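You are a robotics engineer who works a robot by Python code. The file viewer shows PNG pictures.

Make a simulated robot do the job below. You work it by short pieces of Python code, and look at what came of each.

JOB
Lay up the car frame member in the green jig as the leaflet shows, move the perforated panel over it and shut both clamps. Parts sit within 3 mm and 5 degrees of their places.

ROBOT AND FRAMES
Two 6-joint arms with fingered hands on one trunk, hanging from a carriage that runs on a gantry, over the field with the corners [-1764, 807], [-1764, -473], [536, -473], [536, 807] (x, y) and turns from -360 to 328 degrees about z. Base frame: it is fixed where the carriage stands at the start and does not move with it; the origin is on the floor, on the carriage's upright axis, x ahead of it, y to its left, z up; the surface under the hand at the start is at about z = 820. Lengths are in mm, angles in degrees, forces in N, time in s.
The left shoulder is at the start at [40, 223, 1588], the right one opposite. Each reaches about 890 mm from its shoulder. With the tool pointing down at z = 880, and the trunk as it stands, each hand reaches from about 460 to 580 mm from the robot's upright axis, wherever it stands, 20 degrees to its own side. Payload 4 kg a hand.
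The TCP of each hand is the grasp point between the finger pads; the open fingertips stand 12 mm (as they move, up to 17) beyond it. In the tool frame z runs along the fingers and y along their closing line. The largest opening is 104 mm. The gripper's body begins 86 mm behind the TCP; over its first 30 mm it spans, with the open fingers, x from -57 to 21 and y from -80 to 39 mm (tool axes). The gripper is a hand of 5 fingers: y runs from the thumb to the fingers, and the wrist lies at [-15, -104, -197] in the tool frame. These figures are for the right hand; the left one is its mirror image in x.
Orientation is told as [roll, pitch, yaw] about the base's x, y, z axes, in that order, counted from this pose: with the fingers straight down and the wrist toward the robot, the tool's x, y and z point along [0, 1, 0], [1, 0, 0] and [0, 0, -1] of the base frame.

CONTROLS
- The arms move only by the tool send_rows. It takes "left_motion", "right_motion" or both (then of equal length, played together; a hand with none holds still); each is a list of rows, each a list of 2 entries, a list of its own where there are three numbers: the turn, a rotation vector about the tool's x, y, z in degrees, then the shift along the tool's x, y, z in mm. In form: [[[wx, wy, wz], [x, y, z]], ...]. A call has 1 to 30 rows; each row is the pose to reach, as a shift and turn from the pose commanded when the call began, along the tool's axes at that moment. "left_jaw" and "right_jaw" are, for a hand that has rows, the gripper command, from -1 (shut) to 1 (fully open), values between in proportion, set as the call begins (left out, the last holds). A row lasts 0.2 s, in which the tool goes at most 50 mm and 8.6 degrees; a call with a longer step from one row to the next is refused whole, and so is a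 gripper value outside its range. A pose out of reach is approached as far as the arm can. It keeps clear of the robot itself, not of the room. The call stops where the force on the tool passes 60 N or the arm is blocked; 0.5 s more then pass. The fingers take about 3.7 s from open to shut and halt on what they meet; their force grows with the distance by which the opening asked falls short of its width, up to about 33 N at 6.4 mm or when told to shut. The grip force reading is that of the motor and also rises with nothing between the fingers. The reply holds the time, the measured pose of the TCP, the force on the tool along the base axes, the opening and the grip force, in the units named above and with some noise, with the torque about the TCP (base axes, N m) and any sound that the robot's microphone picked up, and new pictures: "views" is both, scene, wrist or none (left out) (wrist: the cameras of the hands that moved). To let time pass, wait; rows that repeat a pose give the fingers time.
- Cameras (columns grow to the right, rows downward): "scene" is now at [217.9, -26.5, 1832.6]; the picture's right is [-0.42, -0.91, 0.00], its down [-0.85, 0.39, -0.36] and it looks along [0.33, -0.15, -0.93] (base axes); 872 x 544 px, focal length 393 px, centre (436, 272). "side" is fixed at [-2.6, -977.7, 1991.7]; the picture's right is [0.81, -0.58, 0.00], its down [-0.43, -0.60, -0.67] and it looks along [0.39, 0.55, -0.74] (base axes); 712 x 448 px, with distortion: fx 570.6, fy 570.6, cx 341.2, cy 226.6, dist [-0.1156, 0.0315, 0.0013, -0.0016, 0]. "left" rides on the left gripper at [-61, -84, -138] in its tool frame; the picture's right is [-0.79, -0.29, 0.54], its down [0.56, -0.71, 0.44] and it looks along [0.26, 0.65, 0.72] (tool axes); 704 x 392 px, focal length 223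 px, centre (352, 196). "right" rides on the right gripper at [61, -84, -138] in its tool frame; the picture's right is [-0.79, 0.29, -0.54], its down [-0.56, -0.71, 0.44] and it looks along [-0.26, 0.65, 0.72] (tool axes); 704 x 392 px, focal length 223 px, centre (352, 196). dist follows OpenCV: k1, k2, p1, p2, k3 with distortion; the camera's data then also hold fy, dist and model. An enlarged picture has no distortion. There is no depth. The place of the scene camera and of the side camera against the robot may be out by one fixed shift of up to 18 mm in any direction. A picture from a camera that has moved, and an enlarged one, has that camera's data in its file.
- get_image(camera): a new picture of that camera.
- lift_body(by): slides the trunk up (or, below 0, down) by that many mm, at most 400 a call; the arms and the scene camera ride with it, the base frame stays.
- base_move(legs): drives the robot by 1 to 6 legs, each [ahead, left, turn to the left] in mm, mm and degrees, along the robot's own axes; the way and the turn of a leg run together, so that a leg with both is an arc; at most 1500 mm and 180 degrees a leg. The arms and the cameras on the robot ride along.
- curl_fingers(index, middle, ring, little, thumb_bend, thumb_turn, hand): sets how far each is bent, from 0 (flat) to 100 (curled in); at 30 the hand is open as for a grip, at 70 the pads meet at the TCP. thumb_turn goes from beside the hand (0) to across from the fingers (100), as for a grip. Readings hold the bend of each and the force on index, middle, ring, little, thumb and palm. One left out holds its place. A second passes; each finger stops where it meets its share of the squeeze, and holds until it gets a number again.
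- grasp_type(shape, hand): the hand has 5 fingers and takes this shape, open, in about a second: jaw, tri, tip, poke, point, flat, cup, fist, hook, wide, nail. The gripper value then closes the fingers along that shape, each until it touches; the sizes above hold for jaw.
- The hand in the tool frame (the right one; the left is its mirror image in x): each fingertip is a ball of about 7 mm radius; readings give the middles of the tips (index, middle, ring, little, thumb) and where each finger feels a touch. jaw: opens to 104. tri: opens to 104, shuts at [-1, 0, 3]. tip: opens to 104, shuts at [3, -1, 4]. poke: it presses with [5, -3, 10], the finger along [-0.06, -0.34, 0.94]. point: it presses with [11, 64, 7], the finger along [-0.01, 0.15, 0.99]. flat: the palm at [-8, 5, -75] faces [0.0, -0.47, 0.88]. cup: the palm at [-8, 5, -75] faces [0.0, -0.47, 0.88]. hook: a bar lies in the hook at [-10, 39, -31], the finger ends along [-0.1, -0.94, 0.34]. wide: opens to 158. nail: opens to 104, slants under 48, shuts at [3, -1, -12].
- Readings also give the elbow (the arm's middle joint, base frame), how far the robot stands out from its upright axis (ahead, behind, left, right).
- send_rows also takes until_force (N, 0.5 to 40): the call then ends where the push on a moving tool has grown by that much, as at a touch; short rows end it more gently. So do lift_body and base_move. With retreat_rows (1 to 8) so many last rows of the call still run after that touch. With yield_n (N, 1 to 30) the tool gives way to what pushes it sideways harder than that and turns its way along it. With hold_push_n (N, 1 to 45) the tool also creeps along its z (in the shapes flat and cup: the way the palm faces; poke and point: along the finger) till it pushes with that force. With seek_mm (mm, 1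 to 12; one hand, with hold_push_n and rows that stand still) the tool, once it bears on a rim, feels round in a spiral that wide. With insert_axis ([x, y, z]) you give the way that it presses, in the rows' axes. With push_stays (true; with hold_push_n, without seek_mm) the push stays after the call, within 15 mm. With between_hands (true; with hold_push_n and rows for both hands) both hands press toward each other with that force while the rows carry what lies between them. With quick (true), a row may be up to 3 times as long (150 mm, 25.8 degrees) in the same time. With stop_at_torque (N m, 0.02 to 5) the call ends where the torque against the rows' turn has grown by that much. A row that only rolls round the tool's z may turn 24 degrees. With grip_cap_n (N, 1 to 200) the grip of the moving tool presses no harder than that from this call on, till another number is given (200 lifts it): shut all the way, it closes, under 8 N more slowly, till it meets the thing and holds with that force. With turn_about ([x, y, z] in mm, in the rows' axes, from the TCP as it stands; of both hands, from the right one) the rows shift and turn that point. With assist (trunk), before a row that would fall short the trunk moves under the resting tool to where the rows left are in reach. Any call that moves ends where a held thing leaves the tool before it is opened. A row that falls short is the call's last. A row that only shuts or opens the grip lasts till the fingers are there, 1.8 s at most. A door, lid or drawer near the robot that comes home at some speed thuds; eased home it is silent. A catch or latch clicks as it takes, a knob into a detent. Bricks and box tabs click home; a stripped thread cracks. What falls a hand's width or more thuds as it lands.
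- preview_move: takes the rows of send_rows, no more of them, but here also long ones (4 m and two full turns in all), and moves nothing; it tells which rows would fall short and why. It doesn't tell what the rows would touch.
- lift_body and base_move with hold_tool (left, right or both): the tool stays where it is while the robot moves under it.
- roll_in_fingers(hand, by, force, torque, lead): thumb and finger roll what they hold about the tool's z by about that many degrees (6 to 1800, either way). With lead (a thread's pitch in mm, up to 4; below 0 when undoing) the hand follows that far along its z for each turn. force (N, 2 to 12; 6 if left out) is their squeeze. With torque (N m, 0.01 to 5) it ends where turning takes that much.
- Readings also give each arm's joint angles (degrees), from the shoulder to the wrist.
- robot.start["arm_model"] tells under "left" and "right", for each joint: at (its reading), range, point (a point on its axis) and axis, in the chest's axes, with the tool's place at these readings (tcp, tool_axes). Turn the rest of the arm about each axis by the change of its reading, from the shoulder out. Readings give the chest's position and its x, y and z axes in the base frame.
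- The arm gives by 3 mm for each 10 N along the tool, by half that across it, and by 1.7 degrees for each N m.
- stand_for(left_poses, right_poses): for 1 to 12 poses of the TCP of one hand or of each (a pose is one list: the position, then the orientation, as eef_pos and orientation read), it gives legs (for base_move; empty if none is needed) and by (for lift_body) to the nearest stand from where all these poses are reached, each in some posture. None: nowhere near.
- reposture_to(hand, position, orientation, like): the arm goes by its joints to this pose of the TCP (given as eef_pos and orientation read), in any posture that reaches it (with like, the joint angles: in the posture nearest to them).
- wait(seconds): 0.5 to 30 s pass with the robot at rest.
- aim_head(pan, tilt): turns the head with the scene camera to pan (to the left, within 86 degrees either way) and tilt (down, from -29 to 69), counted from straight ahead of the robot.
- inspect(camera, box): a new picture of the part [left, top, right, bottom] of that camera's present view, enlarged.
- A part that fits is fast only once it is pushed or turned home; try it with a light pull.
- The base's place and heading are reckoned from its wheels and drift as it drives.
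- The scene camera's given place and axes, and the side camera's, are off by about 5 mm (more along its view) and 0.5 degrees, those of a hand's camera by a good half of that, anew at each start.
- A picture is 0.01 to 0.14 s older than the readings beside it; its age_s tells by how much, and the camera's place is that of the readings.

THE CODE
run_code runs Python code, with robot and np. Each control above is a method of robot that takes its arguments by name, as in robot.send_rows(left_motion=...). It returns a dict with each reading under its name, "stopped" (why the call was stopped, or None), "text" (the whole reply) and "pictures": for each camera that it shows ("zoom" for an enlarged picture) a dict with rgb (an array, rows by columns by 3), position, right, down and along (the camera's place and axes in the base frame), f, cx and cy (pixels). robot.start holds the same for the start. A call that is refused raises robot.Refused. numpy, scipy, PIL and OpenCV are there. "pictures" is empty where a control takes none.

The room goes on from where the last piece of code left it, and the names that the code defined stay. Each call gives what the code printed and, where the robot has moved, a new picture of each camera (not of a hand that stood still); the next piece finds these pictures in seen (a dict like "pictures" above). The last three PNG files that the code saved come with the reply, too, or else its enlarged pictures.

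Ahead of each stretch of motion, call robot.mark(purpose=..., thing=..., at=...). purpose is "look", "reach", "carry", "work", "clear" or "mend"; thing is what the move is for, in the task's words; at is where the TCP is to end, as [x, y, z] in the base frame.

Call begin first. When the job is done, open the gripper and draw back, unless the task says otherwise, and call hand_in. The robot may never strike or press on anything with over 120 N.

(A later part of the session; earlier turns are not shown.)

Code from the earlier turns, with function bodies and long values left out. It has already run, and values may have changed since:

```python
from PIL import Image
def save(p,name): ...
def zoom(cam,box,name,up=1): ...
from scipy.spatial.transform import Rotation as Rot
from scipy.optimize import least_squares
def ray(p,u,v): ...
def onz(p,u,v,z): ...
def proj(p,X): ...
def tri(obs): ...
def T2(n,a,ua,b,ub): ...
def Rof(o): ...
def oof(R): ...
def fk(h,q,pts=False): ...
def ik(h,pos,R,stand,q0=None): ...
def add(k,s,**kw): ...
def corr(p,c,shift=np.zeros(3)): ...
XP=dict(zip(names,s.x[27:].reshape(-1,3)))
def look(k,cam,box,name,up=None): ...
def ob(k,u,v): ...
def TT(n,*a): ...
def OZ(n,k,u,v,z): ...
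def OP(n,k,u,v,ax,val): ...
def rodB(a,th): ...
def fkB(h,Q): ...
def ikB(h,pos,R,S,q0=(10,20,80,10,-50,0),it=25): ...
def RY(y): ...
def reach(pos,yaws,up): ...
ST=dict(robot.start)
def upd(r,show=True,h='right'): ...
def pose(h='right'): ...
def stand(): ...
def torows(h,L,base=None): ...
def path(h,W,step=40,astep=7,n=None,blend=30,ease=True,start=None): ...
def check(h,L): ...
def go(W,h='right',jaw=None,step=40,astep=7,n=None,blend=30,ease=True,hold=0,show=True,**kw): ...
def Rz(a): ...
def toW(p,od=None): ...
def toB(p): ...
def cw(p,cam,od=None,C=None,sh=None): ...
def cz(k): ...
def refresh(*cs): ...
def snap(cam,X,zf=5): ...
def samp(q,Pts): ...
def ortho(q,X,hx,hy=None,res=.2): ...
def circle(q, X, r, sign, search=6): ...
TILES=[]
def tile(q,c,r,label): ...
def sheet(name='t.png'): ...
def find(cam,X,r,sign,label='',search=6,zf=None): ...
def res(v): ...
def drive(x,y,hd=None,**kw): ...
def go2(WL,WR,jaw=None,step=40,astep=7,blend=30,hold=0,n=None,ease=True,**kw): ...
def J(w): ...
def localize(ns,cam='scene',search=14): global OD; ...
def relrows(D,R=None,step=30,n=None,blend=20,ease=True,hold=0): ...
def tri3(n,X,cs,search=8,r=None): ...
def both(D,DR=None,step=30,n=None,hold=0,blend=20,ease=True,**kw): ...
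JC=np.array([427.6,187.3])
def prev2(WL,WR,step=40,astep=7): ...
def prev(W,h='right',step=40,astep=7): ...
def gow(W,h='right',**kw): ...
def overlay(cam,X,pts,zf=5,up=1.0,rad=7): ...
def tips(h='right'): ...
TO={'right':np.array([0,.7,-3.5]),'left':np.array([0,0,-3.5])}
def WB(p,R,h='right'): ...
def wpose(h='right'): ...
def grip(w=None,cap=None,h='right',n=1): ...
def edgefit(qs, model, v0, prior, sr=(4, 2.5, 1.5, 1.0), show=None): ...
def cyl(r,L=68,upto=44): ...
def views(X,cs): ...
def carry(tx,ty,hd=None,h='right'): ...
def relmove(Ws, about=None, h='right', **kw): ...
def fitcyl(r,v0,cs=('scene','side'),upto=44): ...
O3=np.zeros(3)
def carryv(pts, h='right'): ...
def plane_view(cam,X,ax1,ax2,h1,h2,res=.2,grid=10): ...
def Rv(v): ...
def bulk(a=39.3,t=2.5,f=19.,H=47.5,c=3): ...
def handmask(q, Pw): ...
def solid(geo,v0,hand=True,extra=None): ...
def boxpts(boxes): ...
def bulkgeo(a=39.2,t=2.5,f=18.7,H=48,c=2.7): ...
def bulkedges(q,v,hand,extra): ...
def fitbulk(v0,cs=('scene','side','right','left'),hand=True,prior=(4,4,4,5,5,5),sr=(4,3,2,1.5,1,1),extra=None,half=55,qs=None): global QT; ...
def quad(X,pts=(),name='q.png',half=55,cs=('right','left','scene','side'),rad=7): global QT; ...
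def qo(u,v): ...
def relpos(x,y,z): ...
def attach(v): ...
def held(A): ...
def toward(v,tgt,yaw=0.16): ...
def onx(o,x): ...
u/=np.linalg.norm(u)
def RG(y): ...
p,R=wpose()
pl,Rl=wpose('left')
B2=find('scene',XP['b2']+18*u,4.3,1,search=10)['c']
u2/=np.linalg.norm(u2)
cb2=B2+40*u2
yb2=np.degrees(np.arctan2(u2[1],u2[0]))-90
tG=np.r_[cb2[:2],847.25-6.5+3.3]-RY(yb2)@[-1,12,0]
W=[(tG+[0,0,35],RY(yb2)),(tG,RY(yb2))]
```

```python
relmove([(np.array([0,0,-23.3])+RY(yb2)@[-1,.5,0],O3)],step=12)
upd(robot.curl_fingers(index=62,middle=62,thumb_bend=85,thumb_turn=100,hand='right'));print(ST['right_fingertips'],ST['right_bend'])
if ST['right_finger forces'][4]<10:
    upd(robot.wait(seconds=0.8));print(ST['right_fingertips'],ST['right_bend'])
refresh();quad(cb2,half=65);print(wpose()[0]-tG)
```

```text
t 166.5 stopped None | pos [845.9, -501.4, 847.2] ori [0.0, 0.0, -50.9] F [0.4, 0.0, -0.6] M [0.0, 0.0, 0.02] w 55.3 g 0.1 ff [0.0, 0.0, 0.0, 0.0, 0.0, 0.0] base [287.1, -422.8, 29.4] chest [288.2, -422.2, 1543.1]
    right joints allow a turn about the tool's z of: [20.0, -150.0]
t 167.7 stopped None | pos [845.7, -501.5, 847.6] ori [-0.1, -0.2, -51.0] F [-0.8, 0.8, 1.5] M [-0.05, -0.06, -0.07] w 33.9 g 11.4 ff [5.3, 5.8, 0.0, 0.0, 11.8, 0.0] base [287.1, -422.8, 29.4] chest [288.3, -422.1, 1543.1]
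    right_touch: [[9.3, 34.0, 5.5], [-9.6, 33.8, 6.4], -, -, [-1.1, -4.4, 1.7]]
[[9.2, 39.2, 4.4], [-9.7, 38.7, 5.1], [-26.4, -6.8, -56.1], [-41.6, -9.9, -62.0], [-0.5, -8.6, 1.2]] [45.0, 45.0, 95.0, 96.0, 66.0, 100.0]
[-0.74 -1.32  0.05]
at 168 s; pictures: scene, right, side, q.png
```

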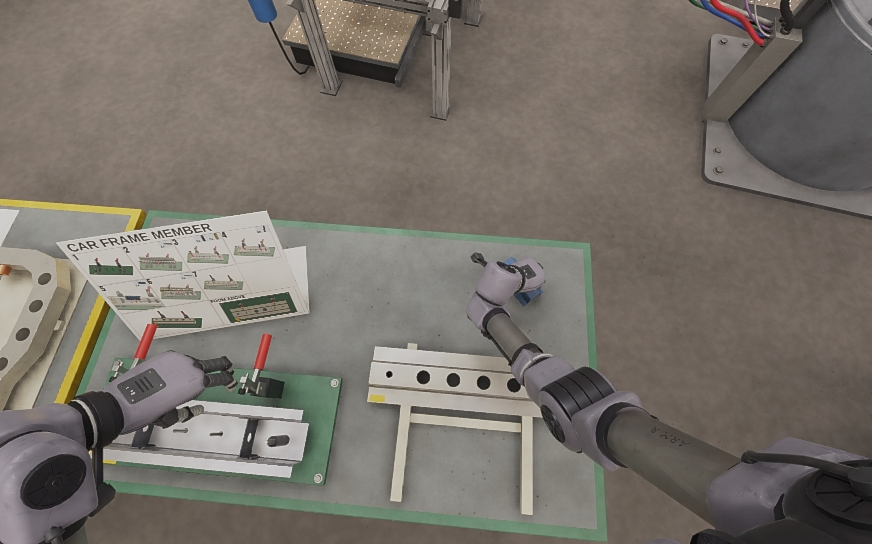

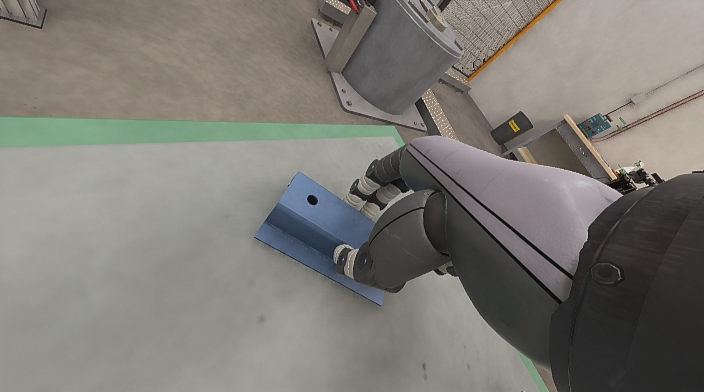

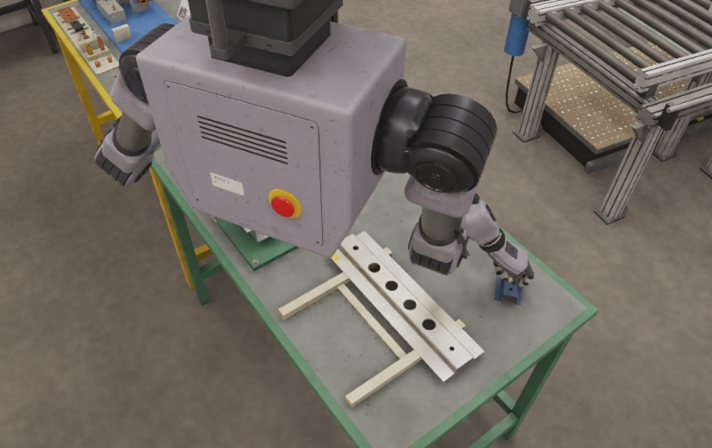

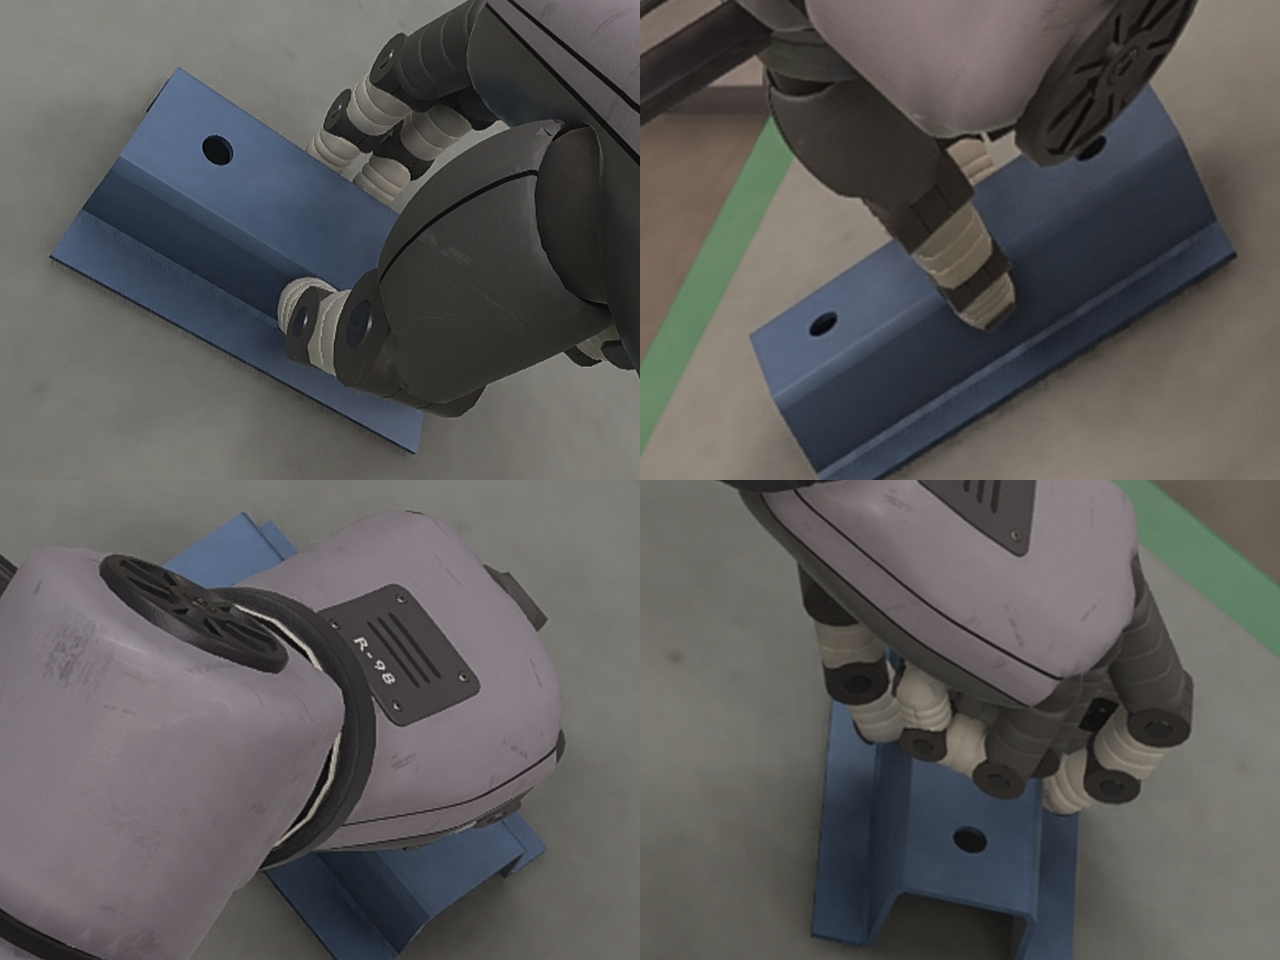

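```python
robot.mark(purpose='carry',thing='blue bracket',at=[413,187,900])
relmove([((0,0,18),O3)],step=8,hold=1);print(ST['right_fingertips'],ST['right_bend'])
refresh();quad(cb2+[0,0,10],half=65);print(wpose()[0])
```

```text
t 169.1 stopped None | pos [846.1, -501.7, 866.9] ori [-0.1, 0.2, -50.9] F [-0.3, -0.5, -3.3] M [0.02, 0.04, 0.01] w 33.9 g 11.6 ff [5.2, 6.5, 0.0, 0.0, 11.4, 0.0] base [287.1, -422.8, 29.4] chest [288.2, -422.1, 1543.1]
    right_touch: [[8.9, 33.2, 5.1], [-9.4, 34.6, 6.3], -, -, [-1.2, -4.1, 2.0]]
    right joints allow a turn about the tool's z of: [40.0, -160.0]
[[9.6, 38.8, 5.0], [-9.7, 38.7, 5.1], [-26.4, -6.8, -56.1], [-41.6, -9.9, -62.0], [-0.5, -8.6, 1.2]] [45.0, 44.0, 95.0, 96.0, 66.0, 100.0]
[ 849.05 -499.92  863.4 ]
at 169 s; pictures: scene, right, side, q.png
```

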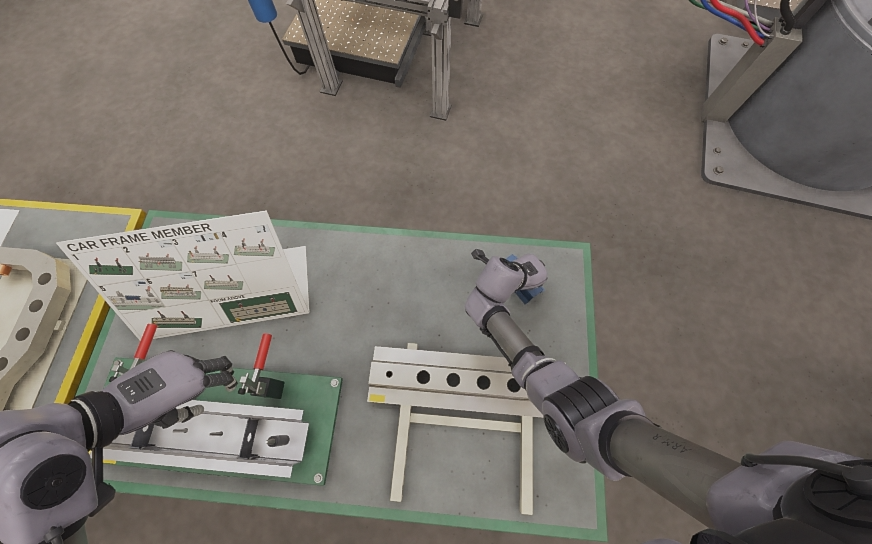

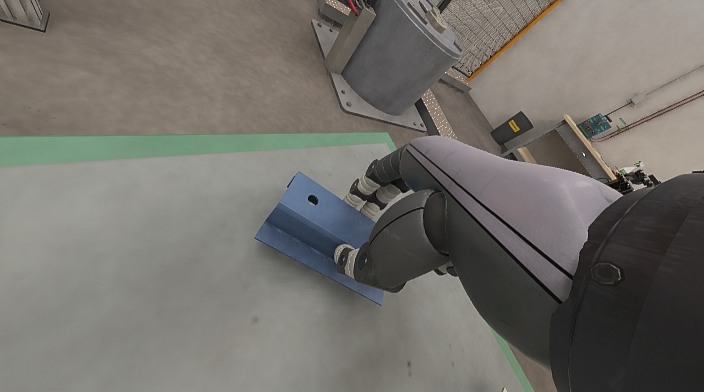

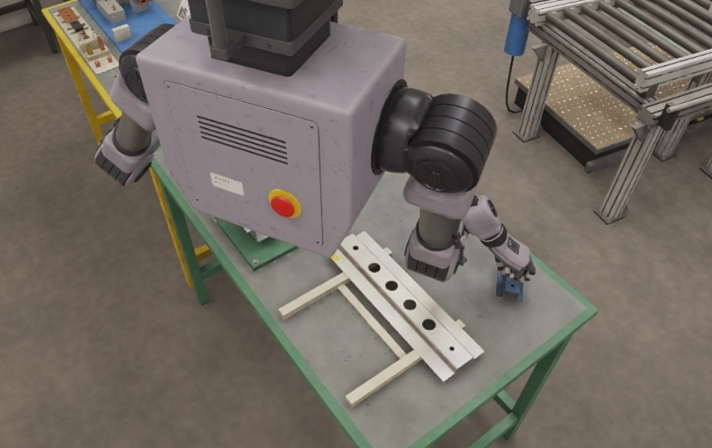

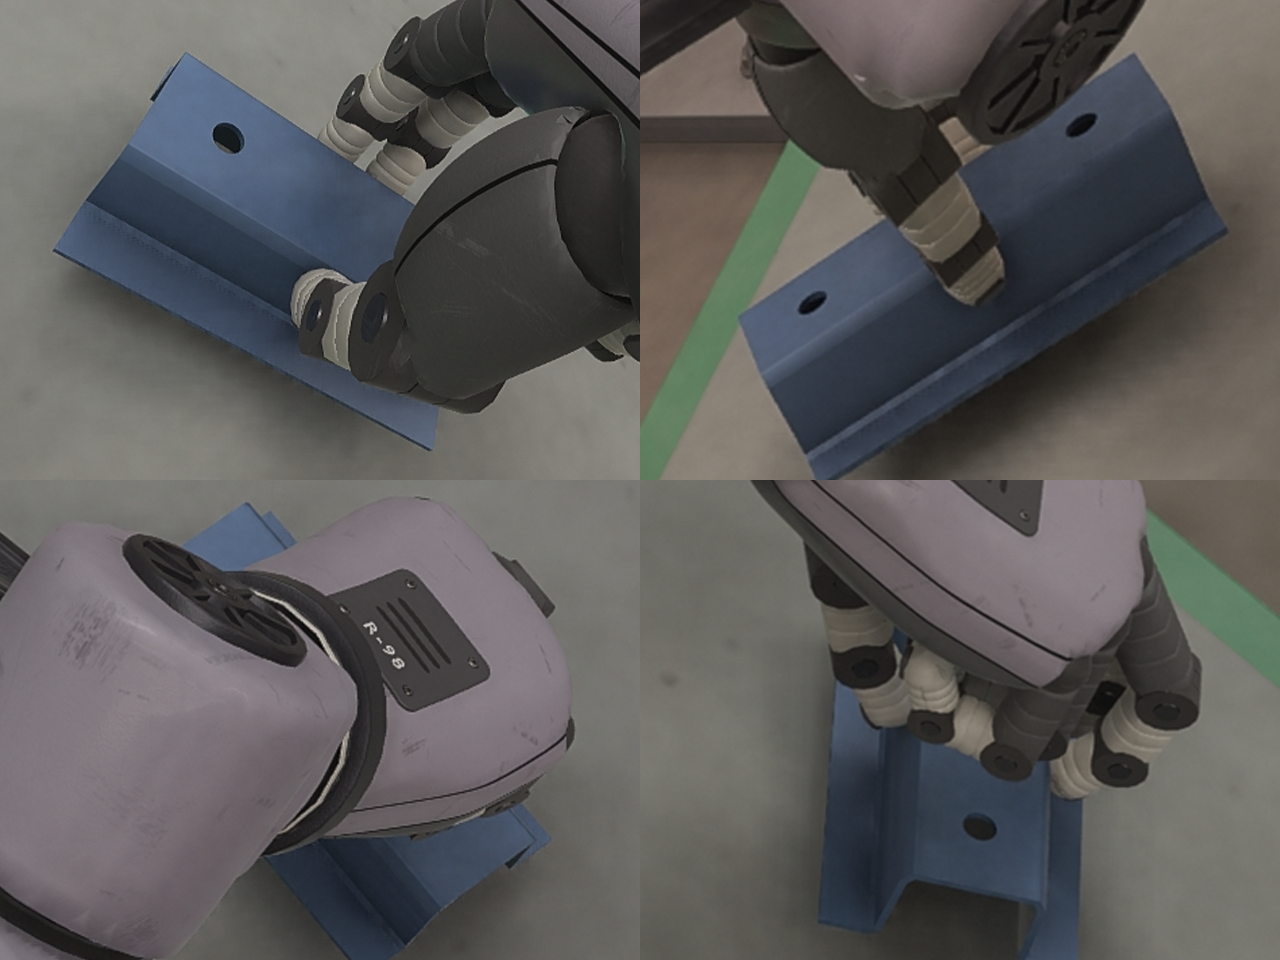

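```python
W=[(relpos(450,-320,1008),RY(29.5))]
if prev(W,astep=7):
    gow(W,step=30,astep=7);print(ST['right_fingertips'])
    refresh();p,R=wpose();quad(p+R@[0,15,5],half=70)
    Image.fromarray(np.hstack([plane_view('left',p+R@[x,15,0],R[:,1],R[:,2],60,50) for x in(0,-10)])).save('a.png')
    Image.fromarray(plane_view('left',p+R@[60,15,0],R[:,1],R[:,2],60,50)).save('b.png')
```

```text
every row is in reach
t 172.3 stopped None | pos [833.0, -479.8, 1010.2] ori [-0.4, -0.5, 29.4] F [0.3, 0.8, -3.1] M [0.02, 0.0, 0.02] w 33.9 g 11.4 ff [5.2, 6.4, 0.0, 0.0, 11.5, 0.0] base [287.1, -422.8, 29.4] chest [288.2, -422.1, 1543.1]
    right_touch: [[8.6, 34.1, 4.7], [-10.1, 34.5, 5.8], -, -, [-1.0, -3.6, 2.0]]
    right joints allow a turn about the tool's z of: [140.0, -120.0]
[[9.6, 38.8, 5.0], [-9.7, 38.7, 5.1], [-26.4, -6.8, -56.1], [-41.6, -9.9, -62.0], [-0.5, -8.6, 1.2]]
at 172 s; pictures: scene, right, side, q.png, a.png, b.png
```

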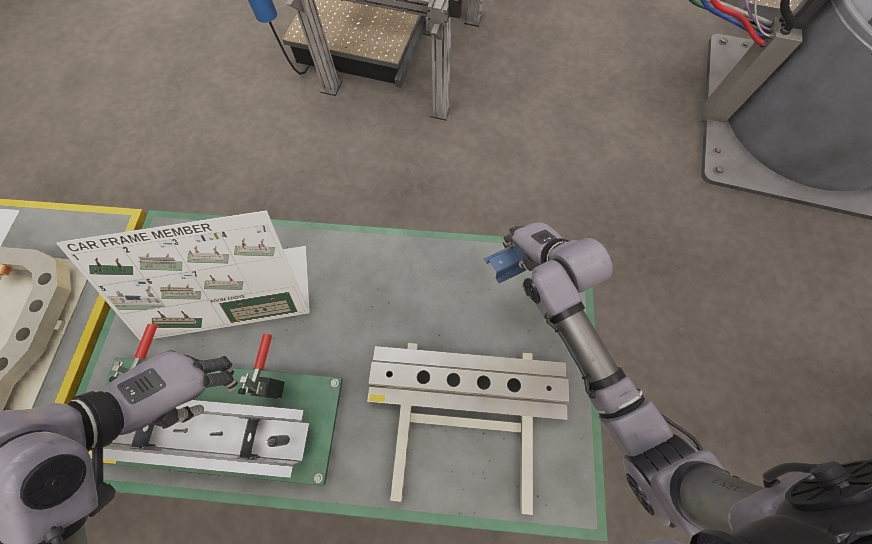

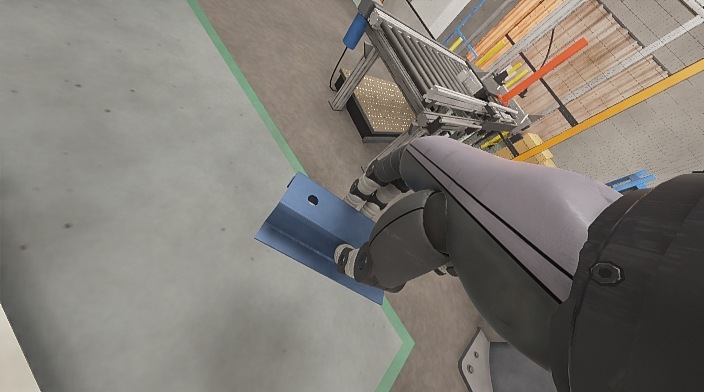

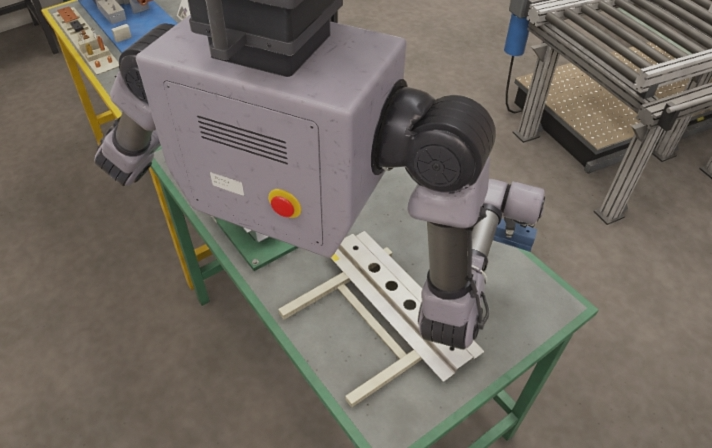

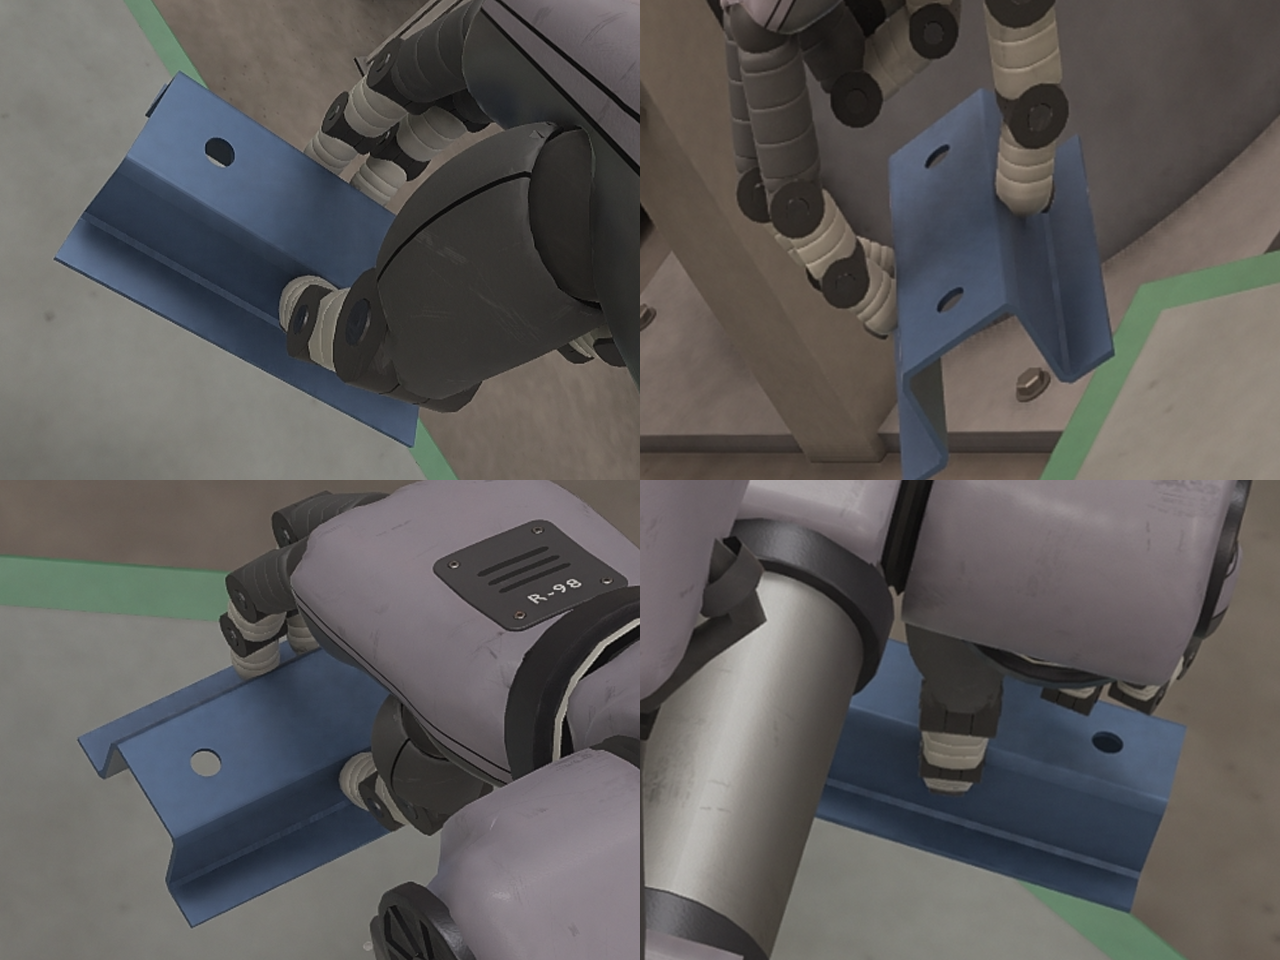

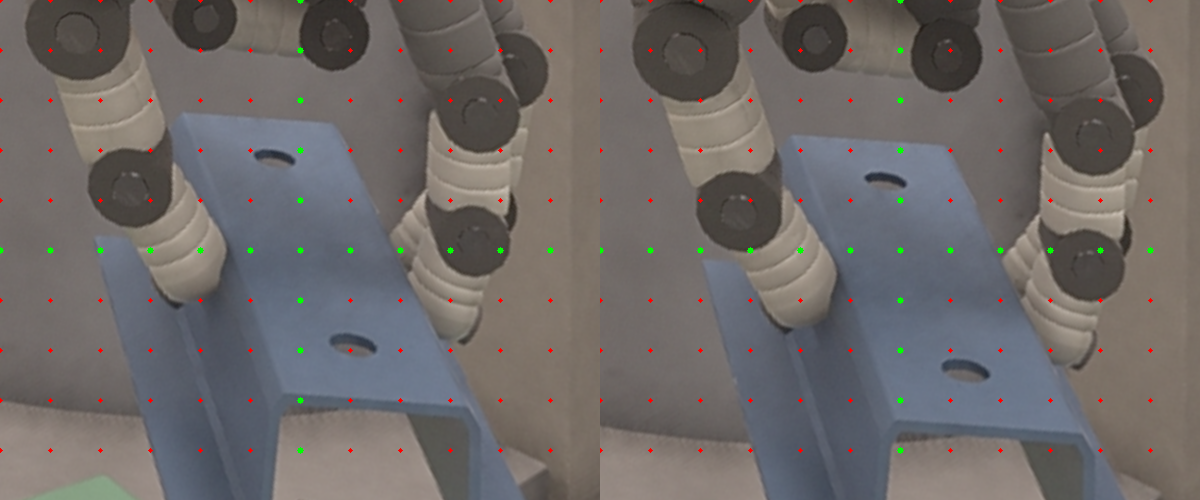

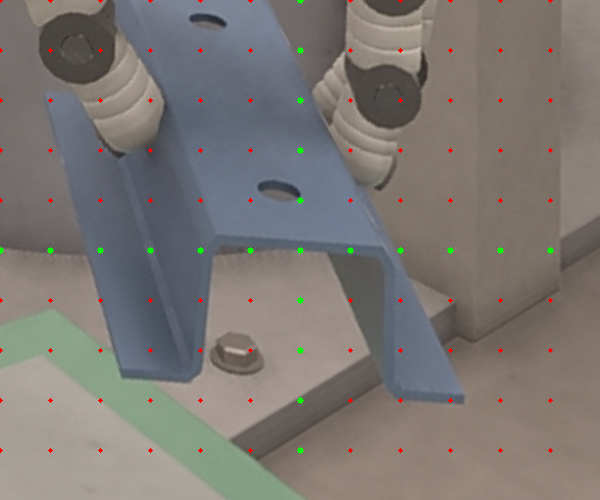

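```python
carryv([(420,-110,8),(412.5,188,0)])
TO['right']=np.array([0,.7,-3.5])
localize('boltFR boltNR boltNL boltFL pinL pinR pinM1 p1 p2 p3 p4 p6');TILES.clear()
p,R=wpose();print(p,ST['right_fingertips']);c=p+R@[0,15,-2.5];quad(c+[0,0,-8],half=70)
h1=tri3('b1',c+R[:,0]*40,['scene','side','left'],6,r=(4.3,-1));h2=tri3('b2',c-R[:,0]*40,['side','left'],6,r=(4.3,-1));sheet()
```

```text
legs [[-157.0, 650.9, -21.4], [57.7, 360.5, -8.0]] -> [-35.93 503.5    0.  ]
t 178.1 stopped None | pos [411.2, 171.0, 1010.2] ori [-0.3, -0.3, -0.3] F [0.0, -0.7, -2.5] M [-0.01, 0.03, 0.05] w 33.9 g 11.7 ff [5.2, 6.4, 0.0, 0.1, 11.6, 0.0] base [-34.4, 490.7, -0.1] chest [-34.2, 492.3, 1542.3]
    right_touch: [[8.4, 33.9, 5.0], [-9.9, 34.7, 6.3], -, -, [-1.3, -4.0, 2.1]]
OD [-1.47  0.03 -0.  ] {'boltNL': [-0.1, 0.2], 'boltFL': [0.2, 0.1], 'pinL': [-0.1, 0.1], 'pinR': [0.0, -0.1], 'pinM1': [-0.1, 0.1], 'p1': [0.0, 0.1], 'p2': [0.1, 0.0], 'p3': [0.0, -0.1], 'p4': [-0.0, -0.2], 'p6': [0.0, -0.2]}
[ 409.73  171.73 1006.7 ] [[9.6, 38.8, 5.0], [-9.7, 38.7, 5.1], [-26.4, -6.8, -56.1], [-41.6, -9.9, -62.0], [-0.5, -8.6, 1.2]]
b1 only [('left', array([ 426.92,  211.7 , 1009.07]))]
b2 [ 429.79  130.55 1007.42] [0.37 0.37] ['side', 'left']
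at 178 s; pictures: scene, right, left, side, q.png, t.png
```

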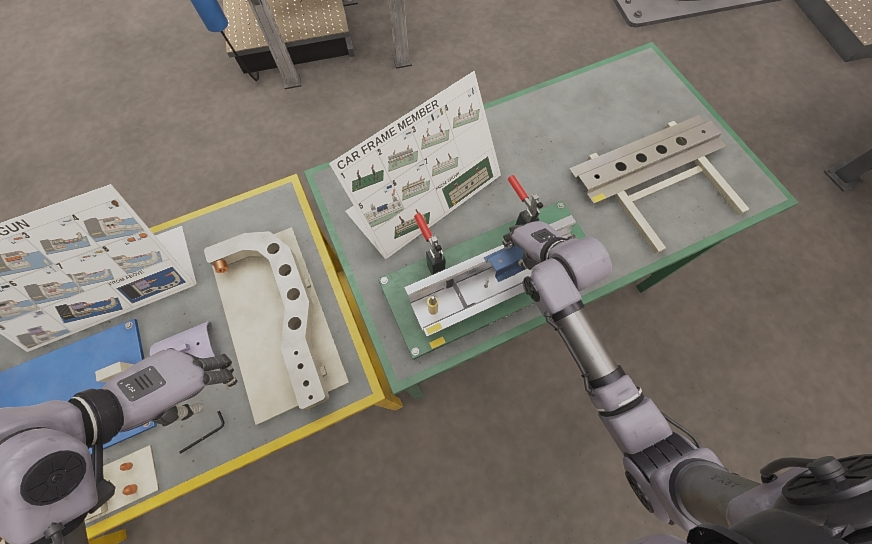

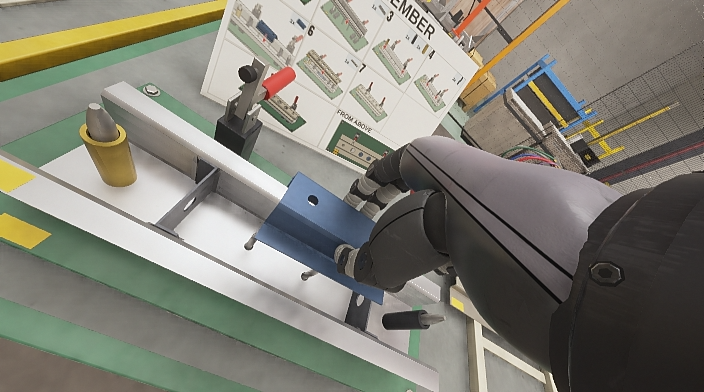

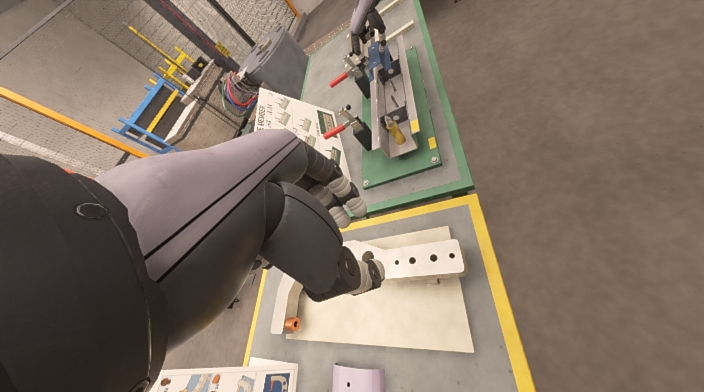

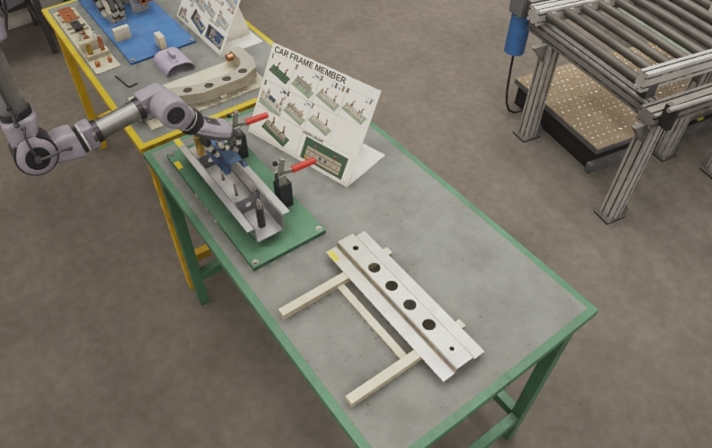

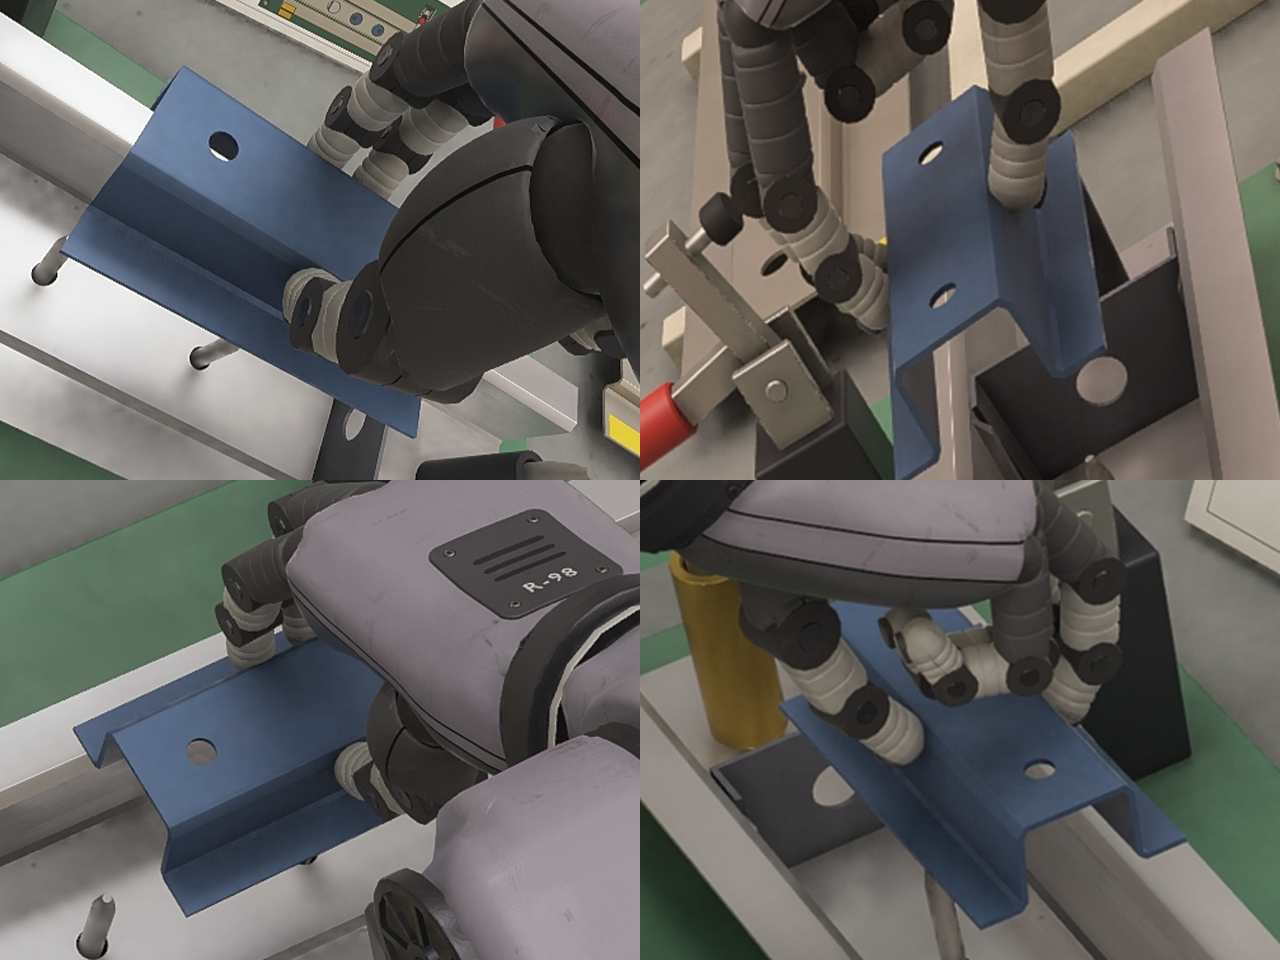

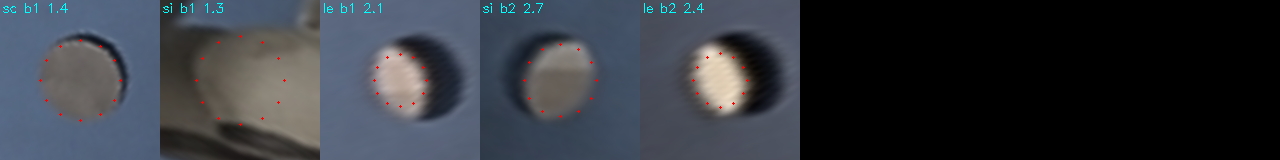

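```python
def bluehole(cam,X,search=6):
    p=snap(cam,X,5.8 if cam!='right' else 3);q=cw(p,cam);im=np.asarray(p['rgb']).astype(np.float32)
    b=np.clip((im[...,2]-im[...,0])*4+20,0,255);q2=dict(q,rgb=np.repeat(b[...,None],3,2))
    c,r,sc,e=circle(q2,X,4.3,1,search);tile(q,c,r,cam[:2]+' %.1f'%sc);return (q,*proj(q,c))
def fitpts(obs,v0,prior=(20,20,20,10,10,10)):
    # obs: (camera name, (q,u,v), model point)
    def f(x):
        r=[]
        for c,(q,u,w),m in obs:
            X=Rv(x)@np.array(m,float)+x[:3];k=q['f']/((X-q['position'])@q['along']);e=(proj(q,X)-[u,w])/k
            r.append(e+{'left':x[6:8],'right':x[8:10]}.get(c,0))
        return np.concatenate(r+[(x[:6]-v0)/np.array(prior)*.3,x[6:]*.08])
    s=least_squares(f,np.r_[v0,np.zeros(4)],loss='soft_l1',f_scale=.5);print('fit',s.x,'max res %.2f'%np.abs(s.fun).max());return s.x[:6]
ob_=[('scene',bluehole('scene',c+R[:,0]*40),(0,40,0)),('side',bluehole('side',c-R[:,0]*40),(0,-40,0)),('left',bluehole('left',c+R[:,0]*40),(0,40,0)),('left',bluehole('left',c-R[:,0]*40),(0,-40,0)),
 ('scene',qo(73,728),(34.3,60,-26)),('scene',qo(187,912),(-34.3,60,-26)),('side',qo(977,923),(-34.3,-60,-26)),('side',qo(1186,837),(34.3,-60,-26)),('side',qo(780,705),(-34.3,60,-26)),('left',qo(1105,345),(-34.3,60,-26)),('left',qo(1072,130),(-34.3,-60,-26))]
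v=fitpts(ob_,np.r_[c,0,4,0]);sheet()
w=np.degrees(Rot.from_matrix(Rv([0,0,0,0,-1,.16])@Rv(v).T).as_rotvec());d=np.r_[JC,949]-v[:3];print(d,w)
if np.abs(w).max()<9 and np.abs(d[:2]).max()<25:
    relmove([(d,w)],about=v[:3],step=18);refresh();c=np.r_[JC,949];quad(c+[0,0,-8],half=70)
    ob_=[(cam,bluehole(cam,c+[0,y,0]),(0,y,0)) for cam,y in(('scene',40),('side',-40),('left',40),('left',-40))]
    v=fitpts(ob_,np.r_[c,0,-1,.16],prior=(5,5,1.5,.5,.5,1));sheet();print(wpose()[0])
```

```text
fit [ 428.95  170.33 1007.61    0.39    2.66    1.51    0.69   -0.02    0.      0.  ] max res 1.36
[ -1.35  16.97 -58.61] [-0.41 -3.65 -1.35]
t 180.1 stopped None | pos [411.4, 186.9, 951.4] ori [-0.4, -4.1, -1.6] F [0.3, -0.2, -1.7] M [-0.03, 0.02, 0.0] w 33.9 g 11.1 ff [5.2, 6.3, 0.1, 0.1, 11.7, 0.0] base [-34.3, 491.2, -0.1] chest [-34.1, 492.6, 1542.3]
    right_touch: [[8.9, 34.3, 4.9], [-9.9, 34.5, 5.5], -, -, [-1.0, -3.9, 2.1]]
    right joints allow a turn about the tool's z of: [170.0, -170.0]
fit [427.78 186.08 951.01   0.65  -0.99   0.69   0.42  -0.34   0.     0.  ] max res 0.40
[409.93 187.63 947.9 ]
at 180 s; pictures: scene, right, side, q.png, t.png
```

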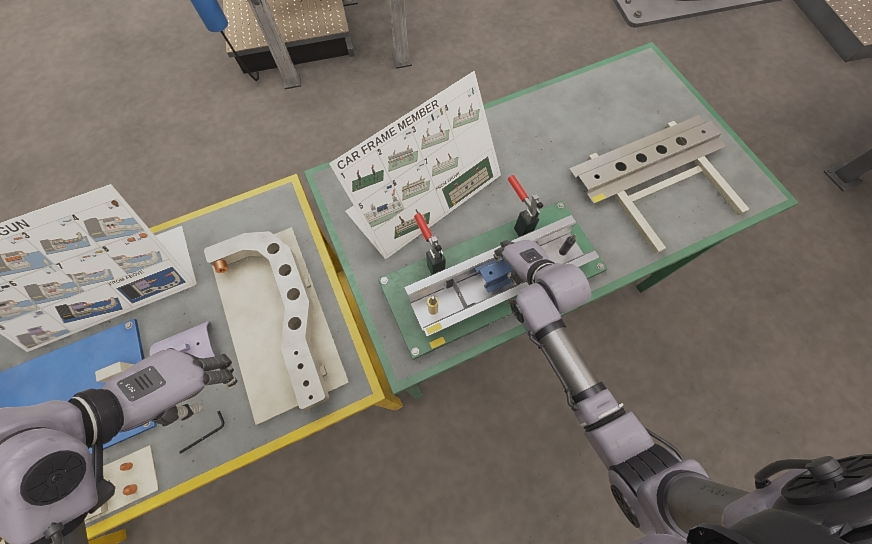

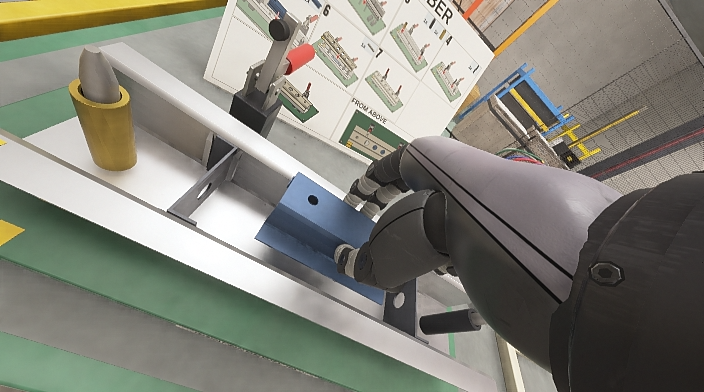

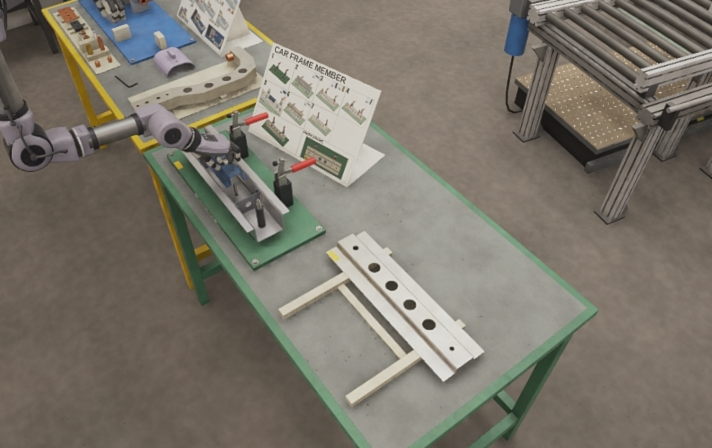

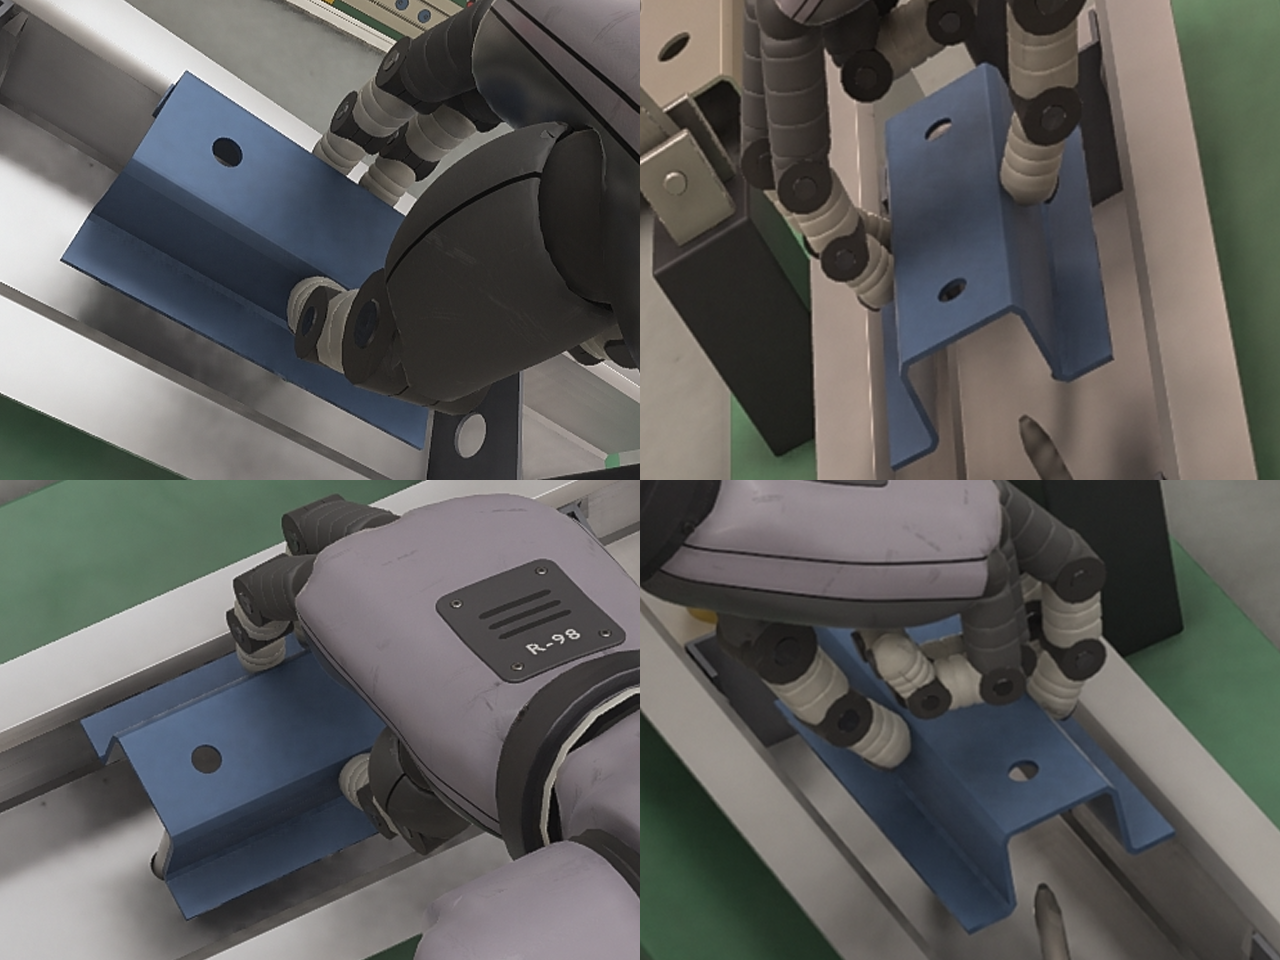

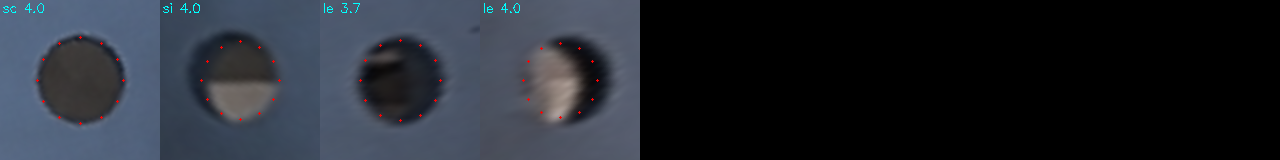

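```python
ob2=[ob_[0],('side',qo(1023,771),(0,-40,0)),('left',qo(951,290),(0,40,0)),('left',qo(938,129),(0,-40,0)),('scene',qo(80,719),(34.3,60,-26)),('scene',qo(188,917),(-34.3,60,-26)),('side',qo(966,928),(-34.3,-60,-26)),('side',qo(1175,829),(34.3,-60,-26)),('side',qo(775,706),(-34.3,60,-26)),('left',qo(1113,355),(-34.3,60,-26))]
v=fitpts(ob2,v)
w=np.degrees(Rot.from_matrix(Rv([0,0,0,0,-1.5,.16])@Rv(v).T).as_rotvec());d=np.r_[JC-v[:2],0];print(d,w)
p0=wpose()[0]
relmove([(d+[0,0,-8],w),(d+[0,0,896-v[2]],w)],about=v[:3],step=3.5,blend=1,until_force=5)
refresh();p=wpose()[0];c=np.r_[JC,v[2]+p[2]-p0[2]];print(p,c,ST['right_fingertips']);quad(c,half=55)
```

```text
fit [427.79 185.82 949.85  -0.69  -1.04   0.33   0.21  -0.69   0.     0.  ] max res 1.40
[-0.19  1.48  0.  ] [ 0.69 -0.46 -0.16]
t 183.7 stopped stopped in row 16 (right hand): the force on the tool changed by as much as was asked; the commanded pose now lies on the row's line, as far along as the tool got | pos [410.4, 189.0, 907.0] ori [0.0, -4.3, -2.0] F [1.2, -1.3, -0.3] M [0.02, 0.02, 0.03] w 33.8 g 10.6 ff [6.1, 4.2, 0.0, 0.0, 10.0, 0.1] base [-34.3, 491.2, -0.1] chest [-33.9, 492.5, 1542.2]
    right_touch: [[8.5, 34.9, 4.9], [-9.7, 35.8, 6.1], -, -, [1.7, -3.4, 2.7]]
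    right joints allow a turn about the tool's z of: [160.0, -150.0]
    stopped in row 16 (right hand): the force on the tool changed by as much as was asked; the commanded pose now lies on the row's line, as far along as the tool got
[408.93 189.73 903.5 ] [427.6  187.3  905.45] [[9.0, 40.4, 5.2], [-9.8, 39.8, 5.6], [-26.4, -6.8, -56.1], [-41.6, -9.9, -62.0], [2.1, -8.2, 1.0]]
at 184 s; pictures: scene, right, side, q.png
```

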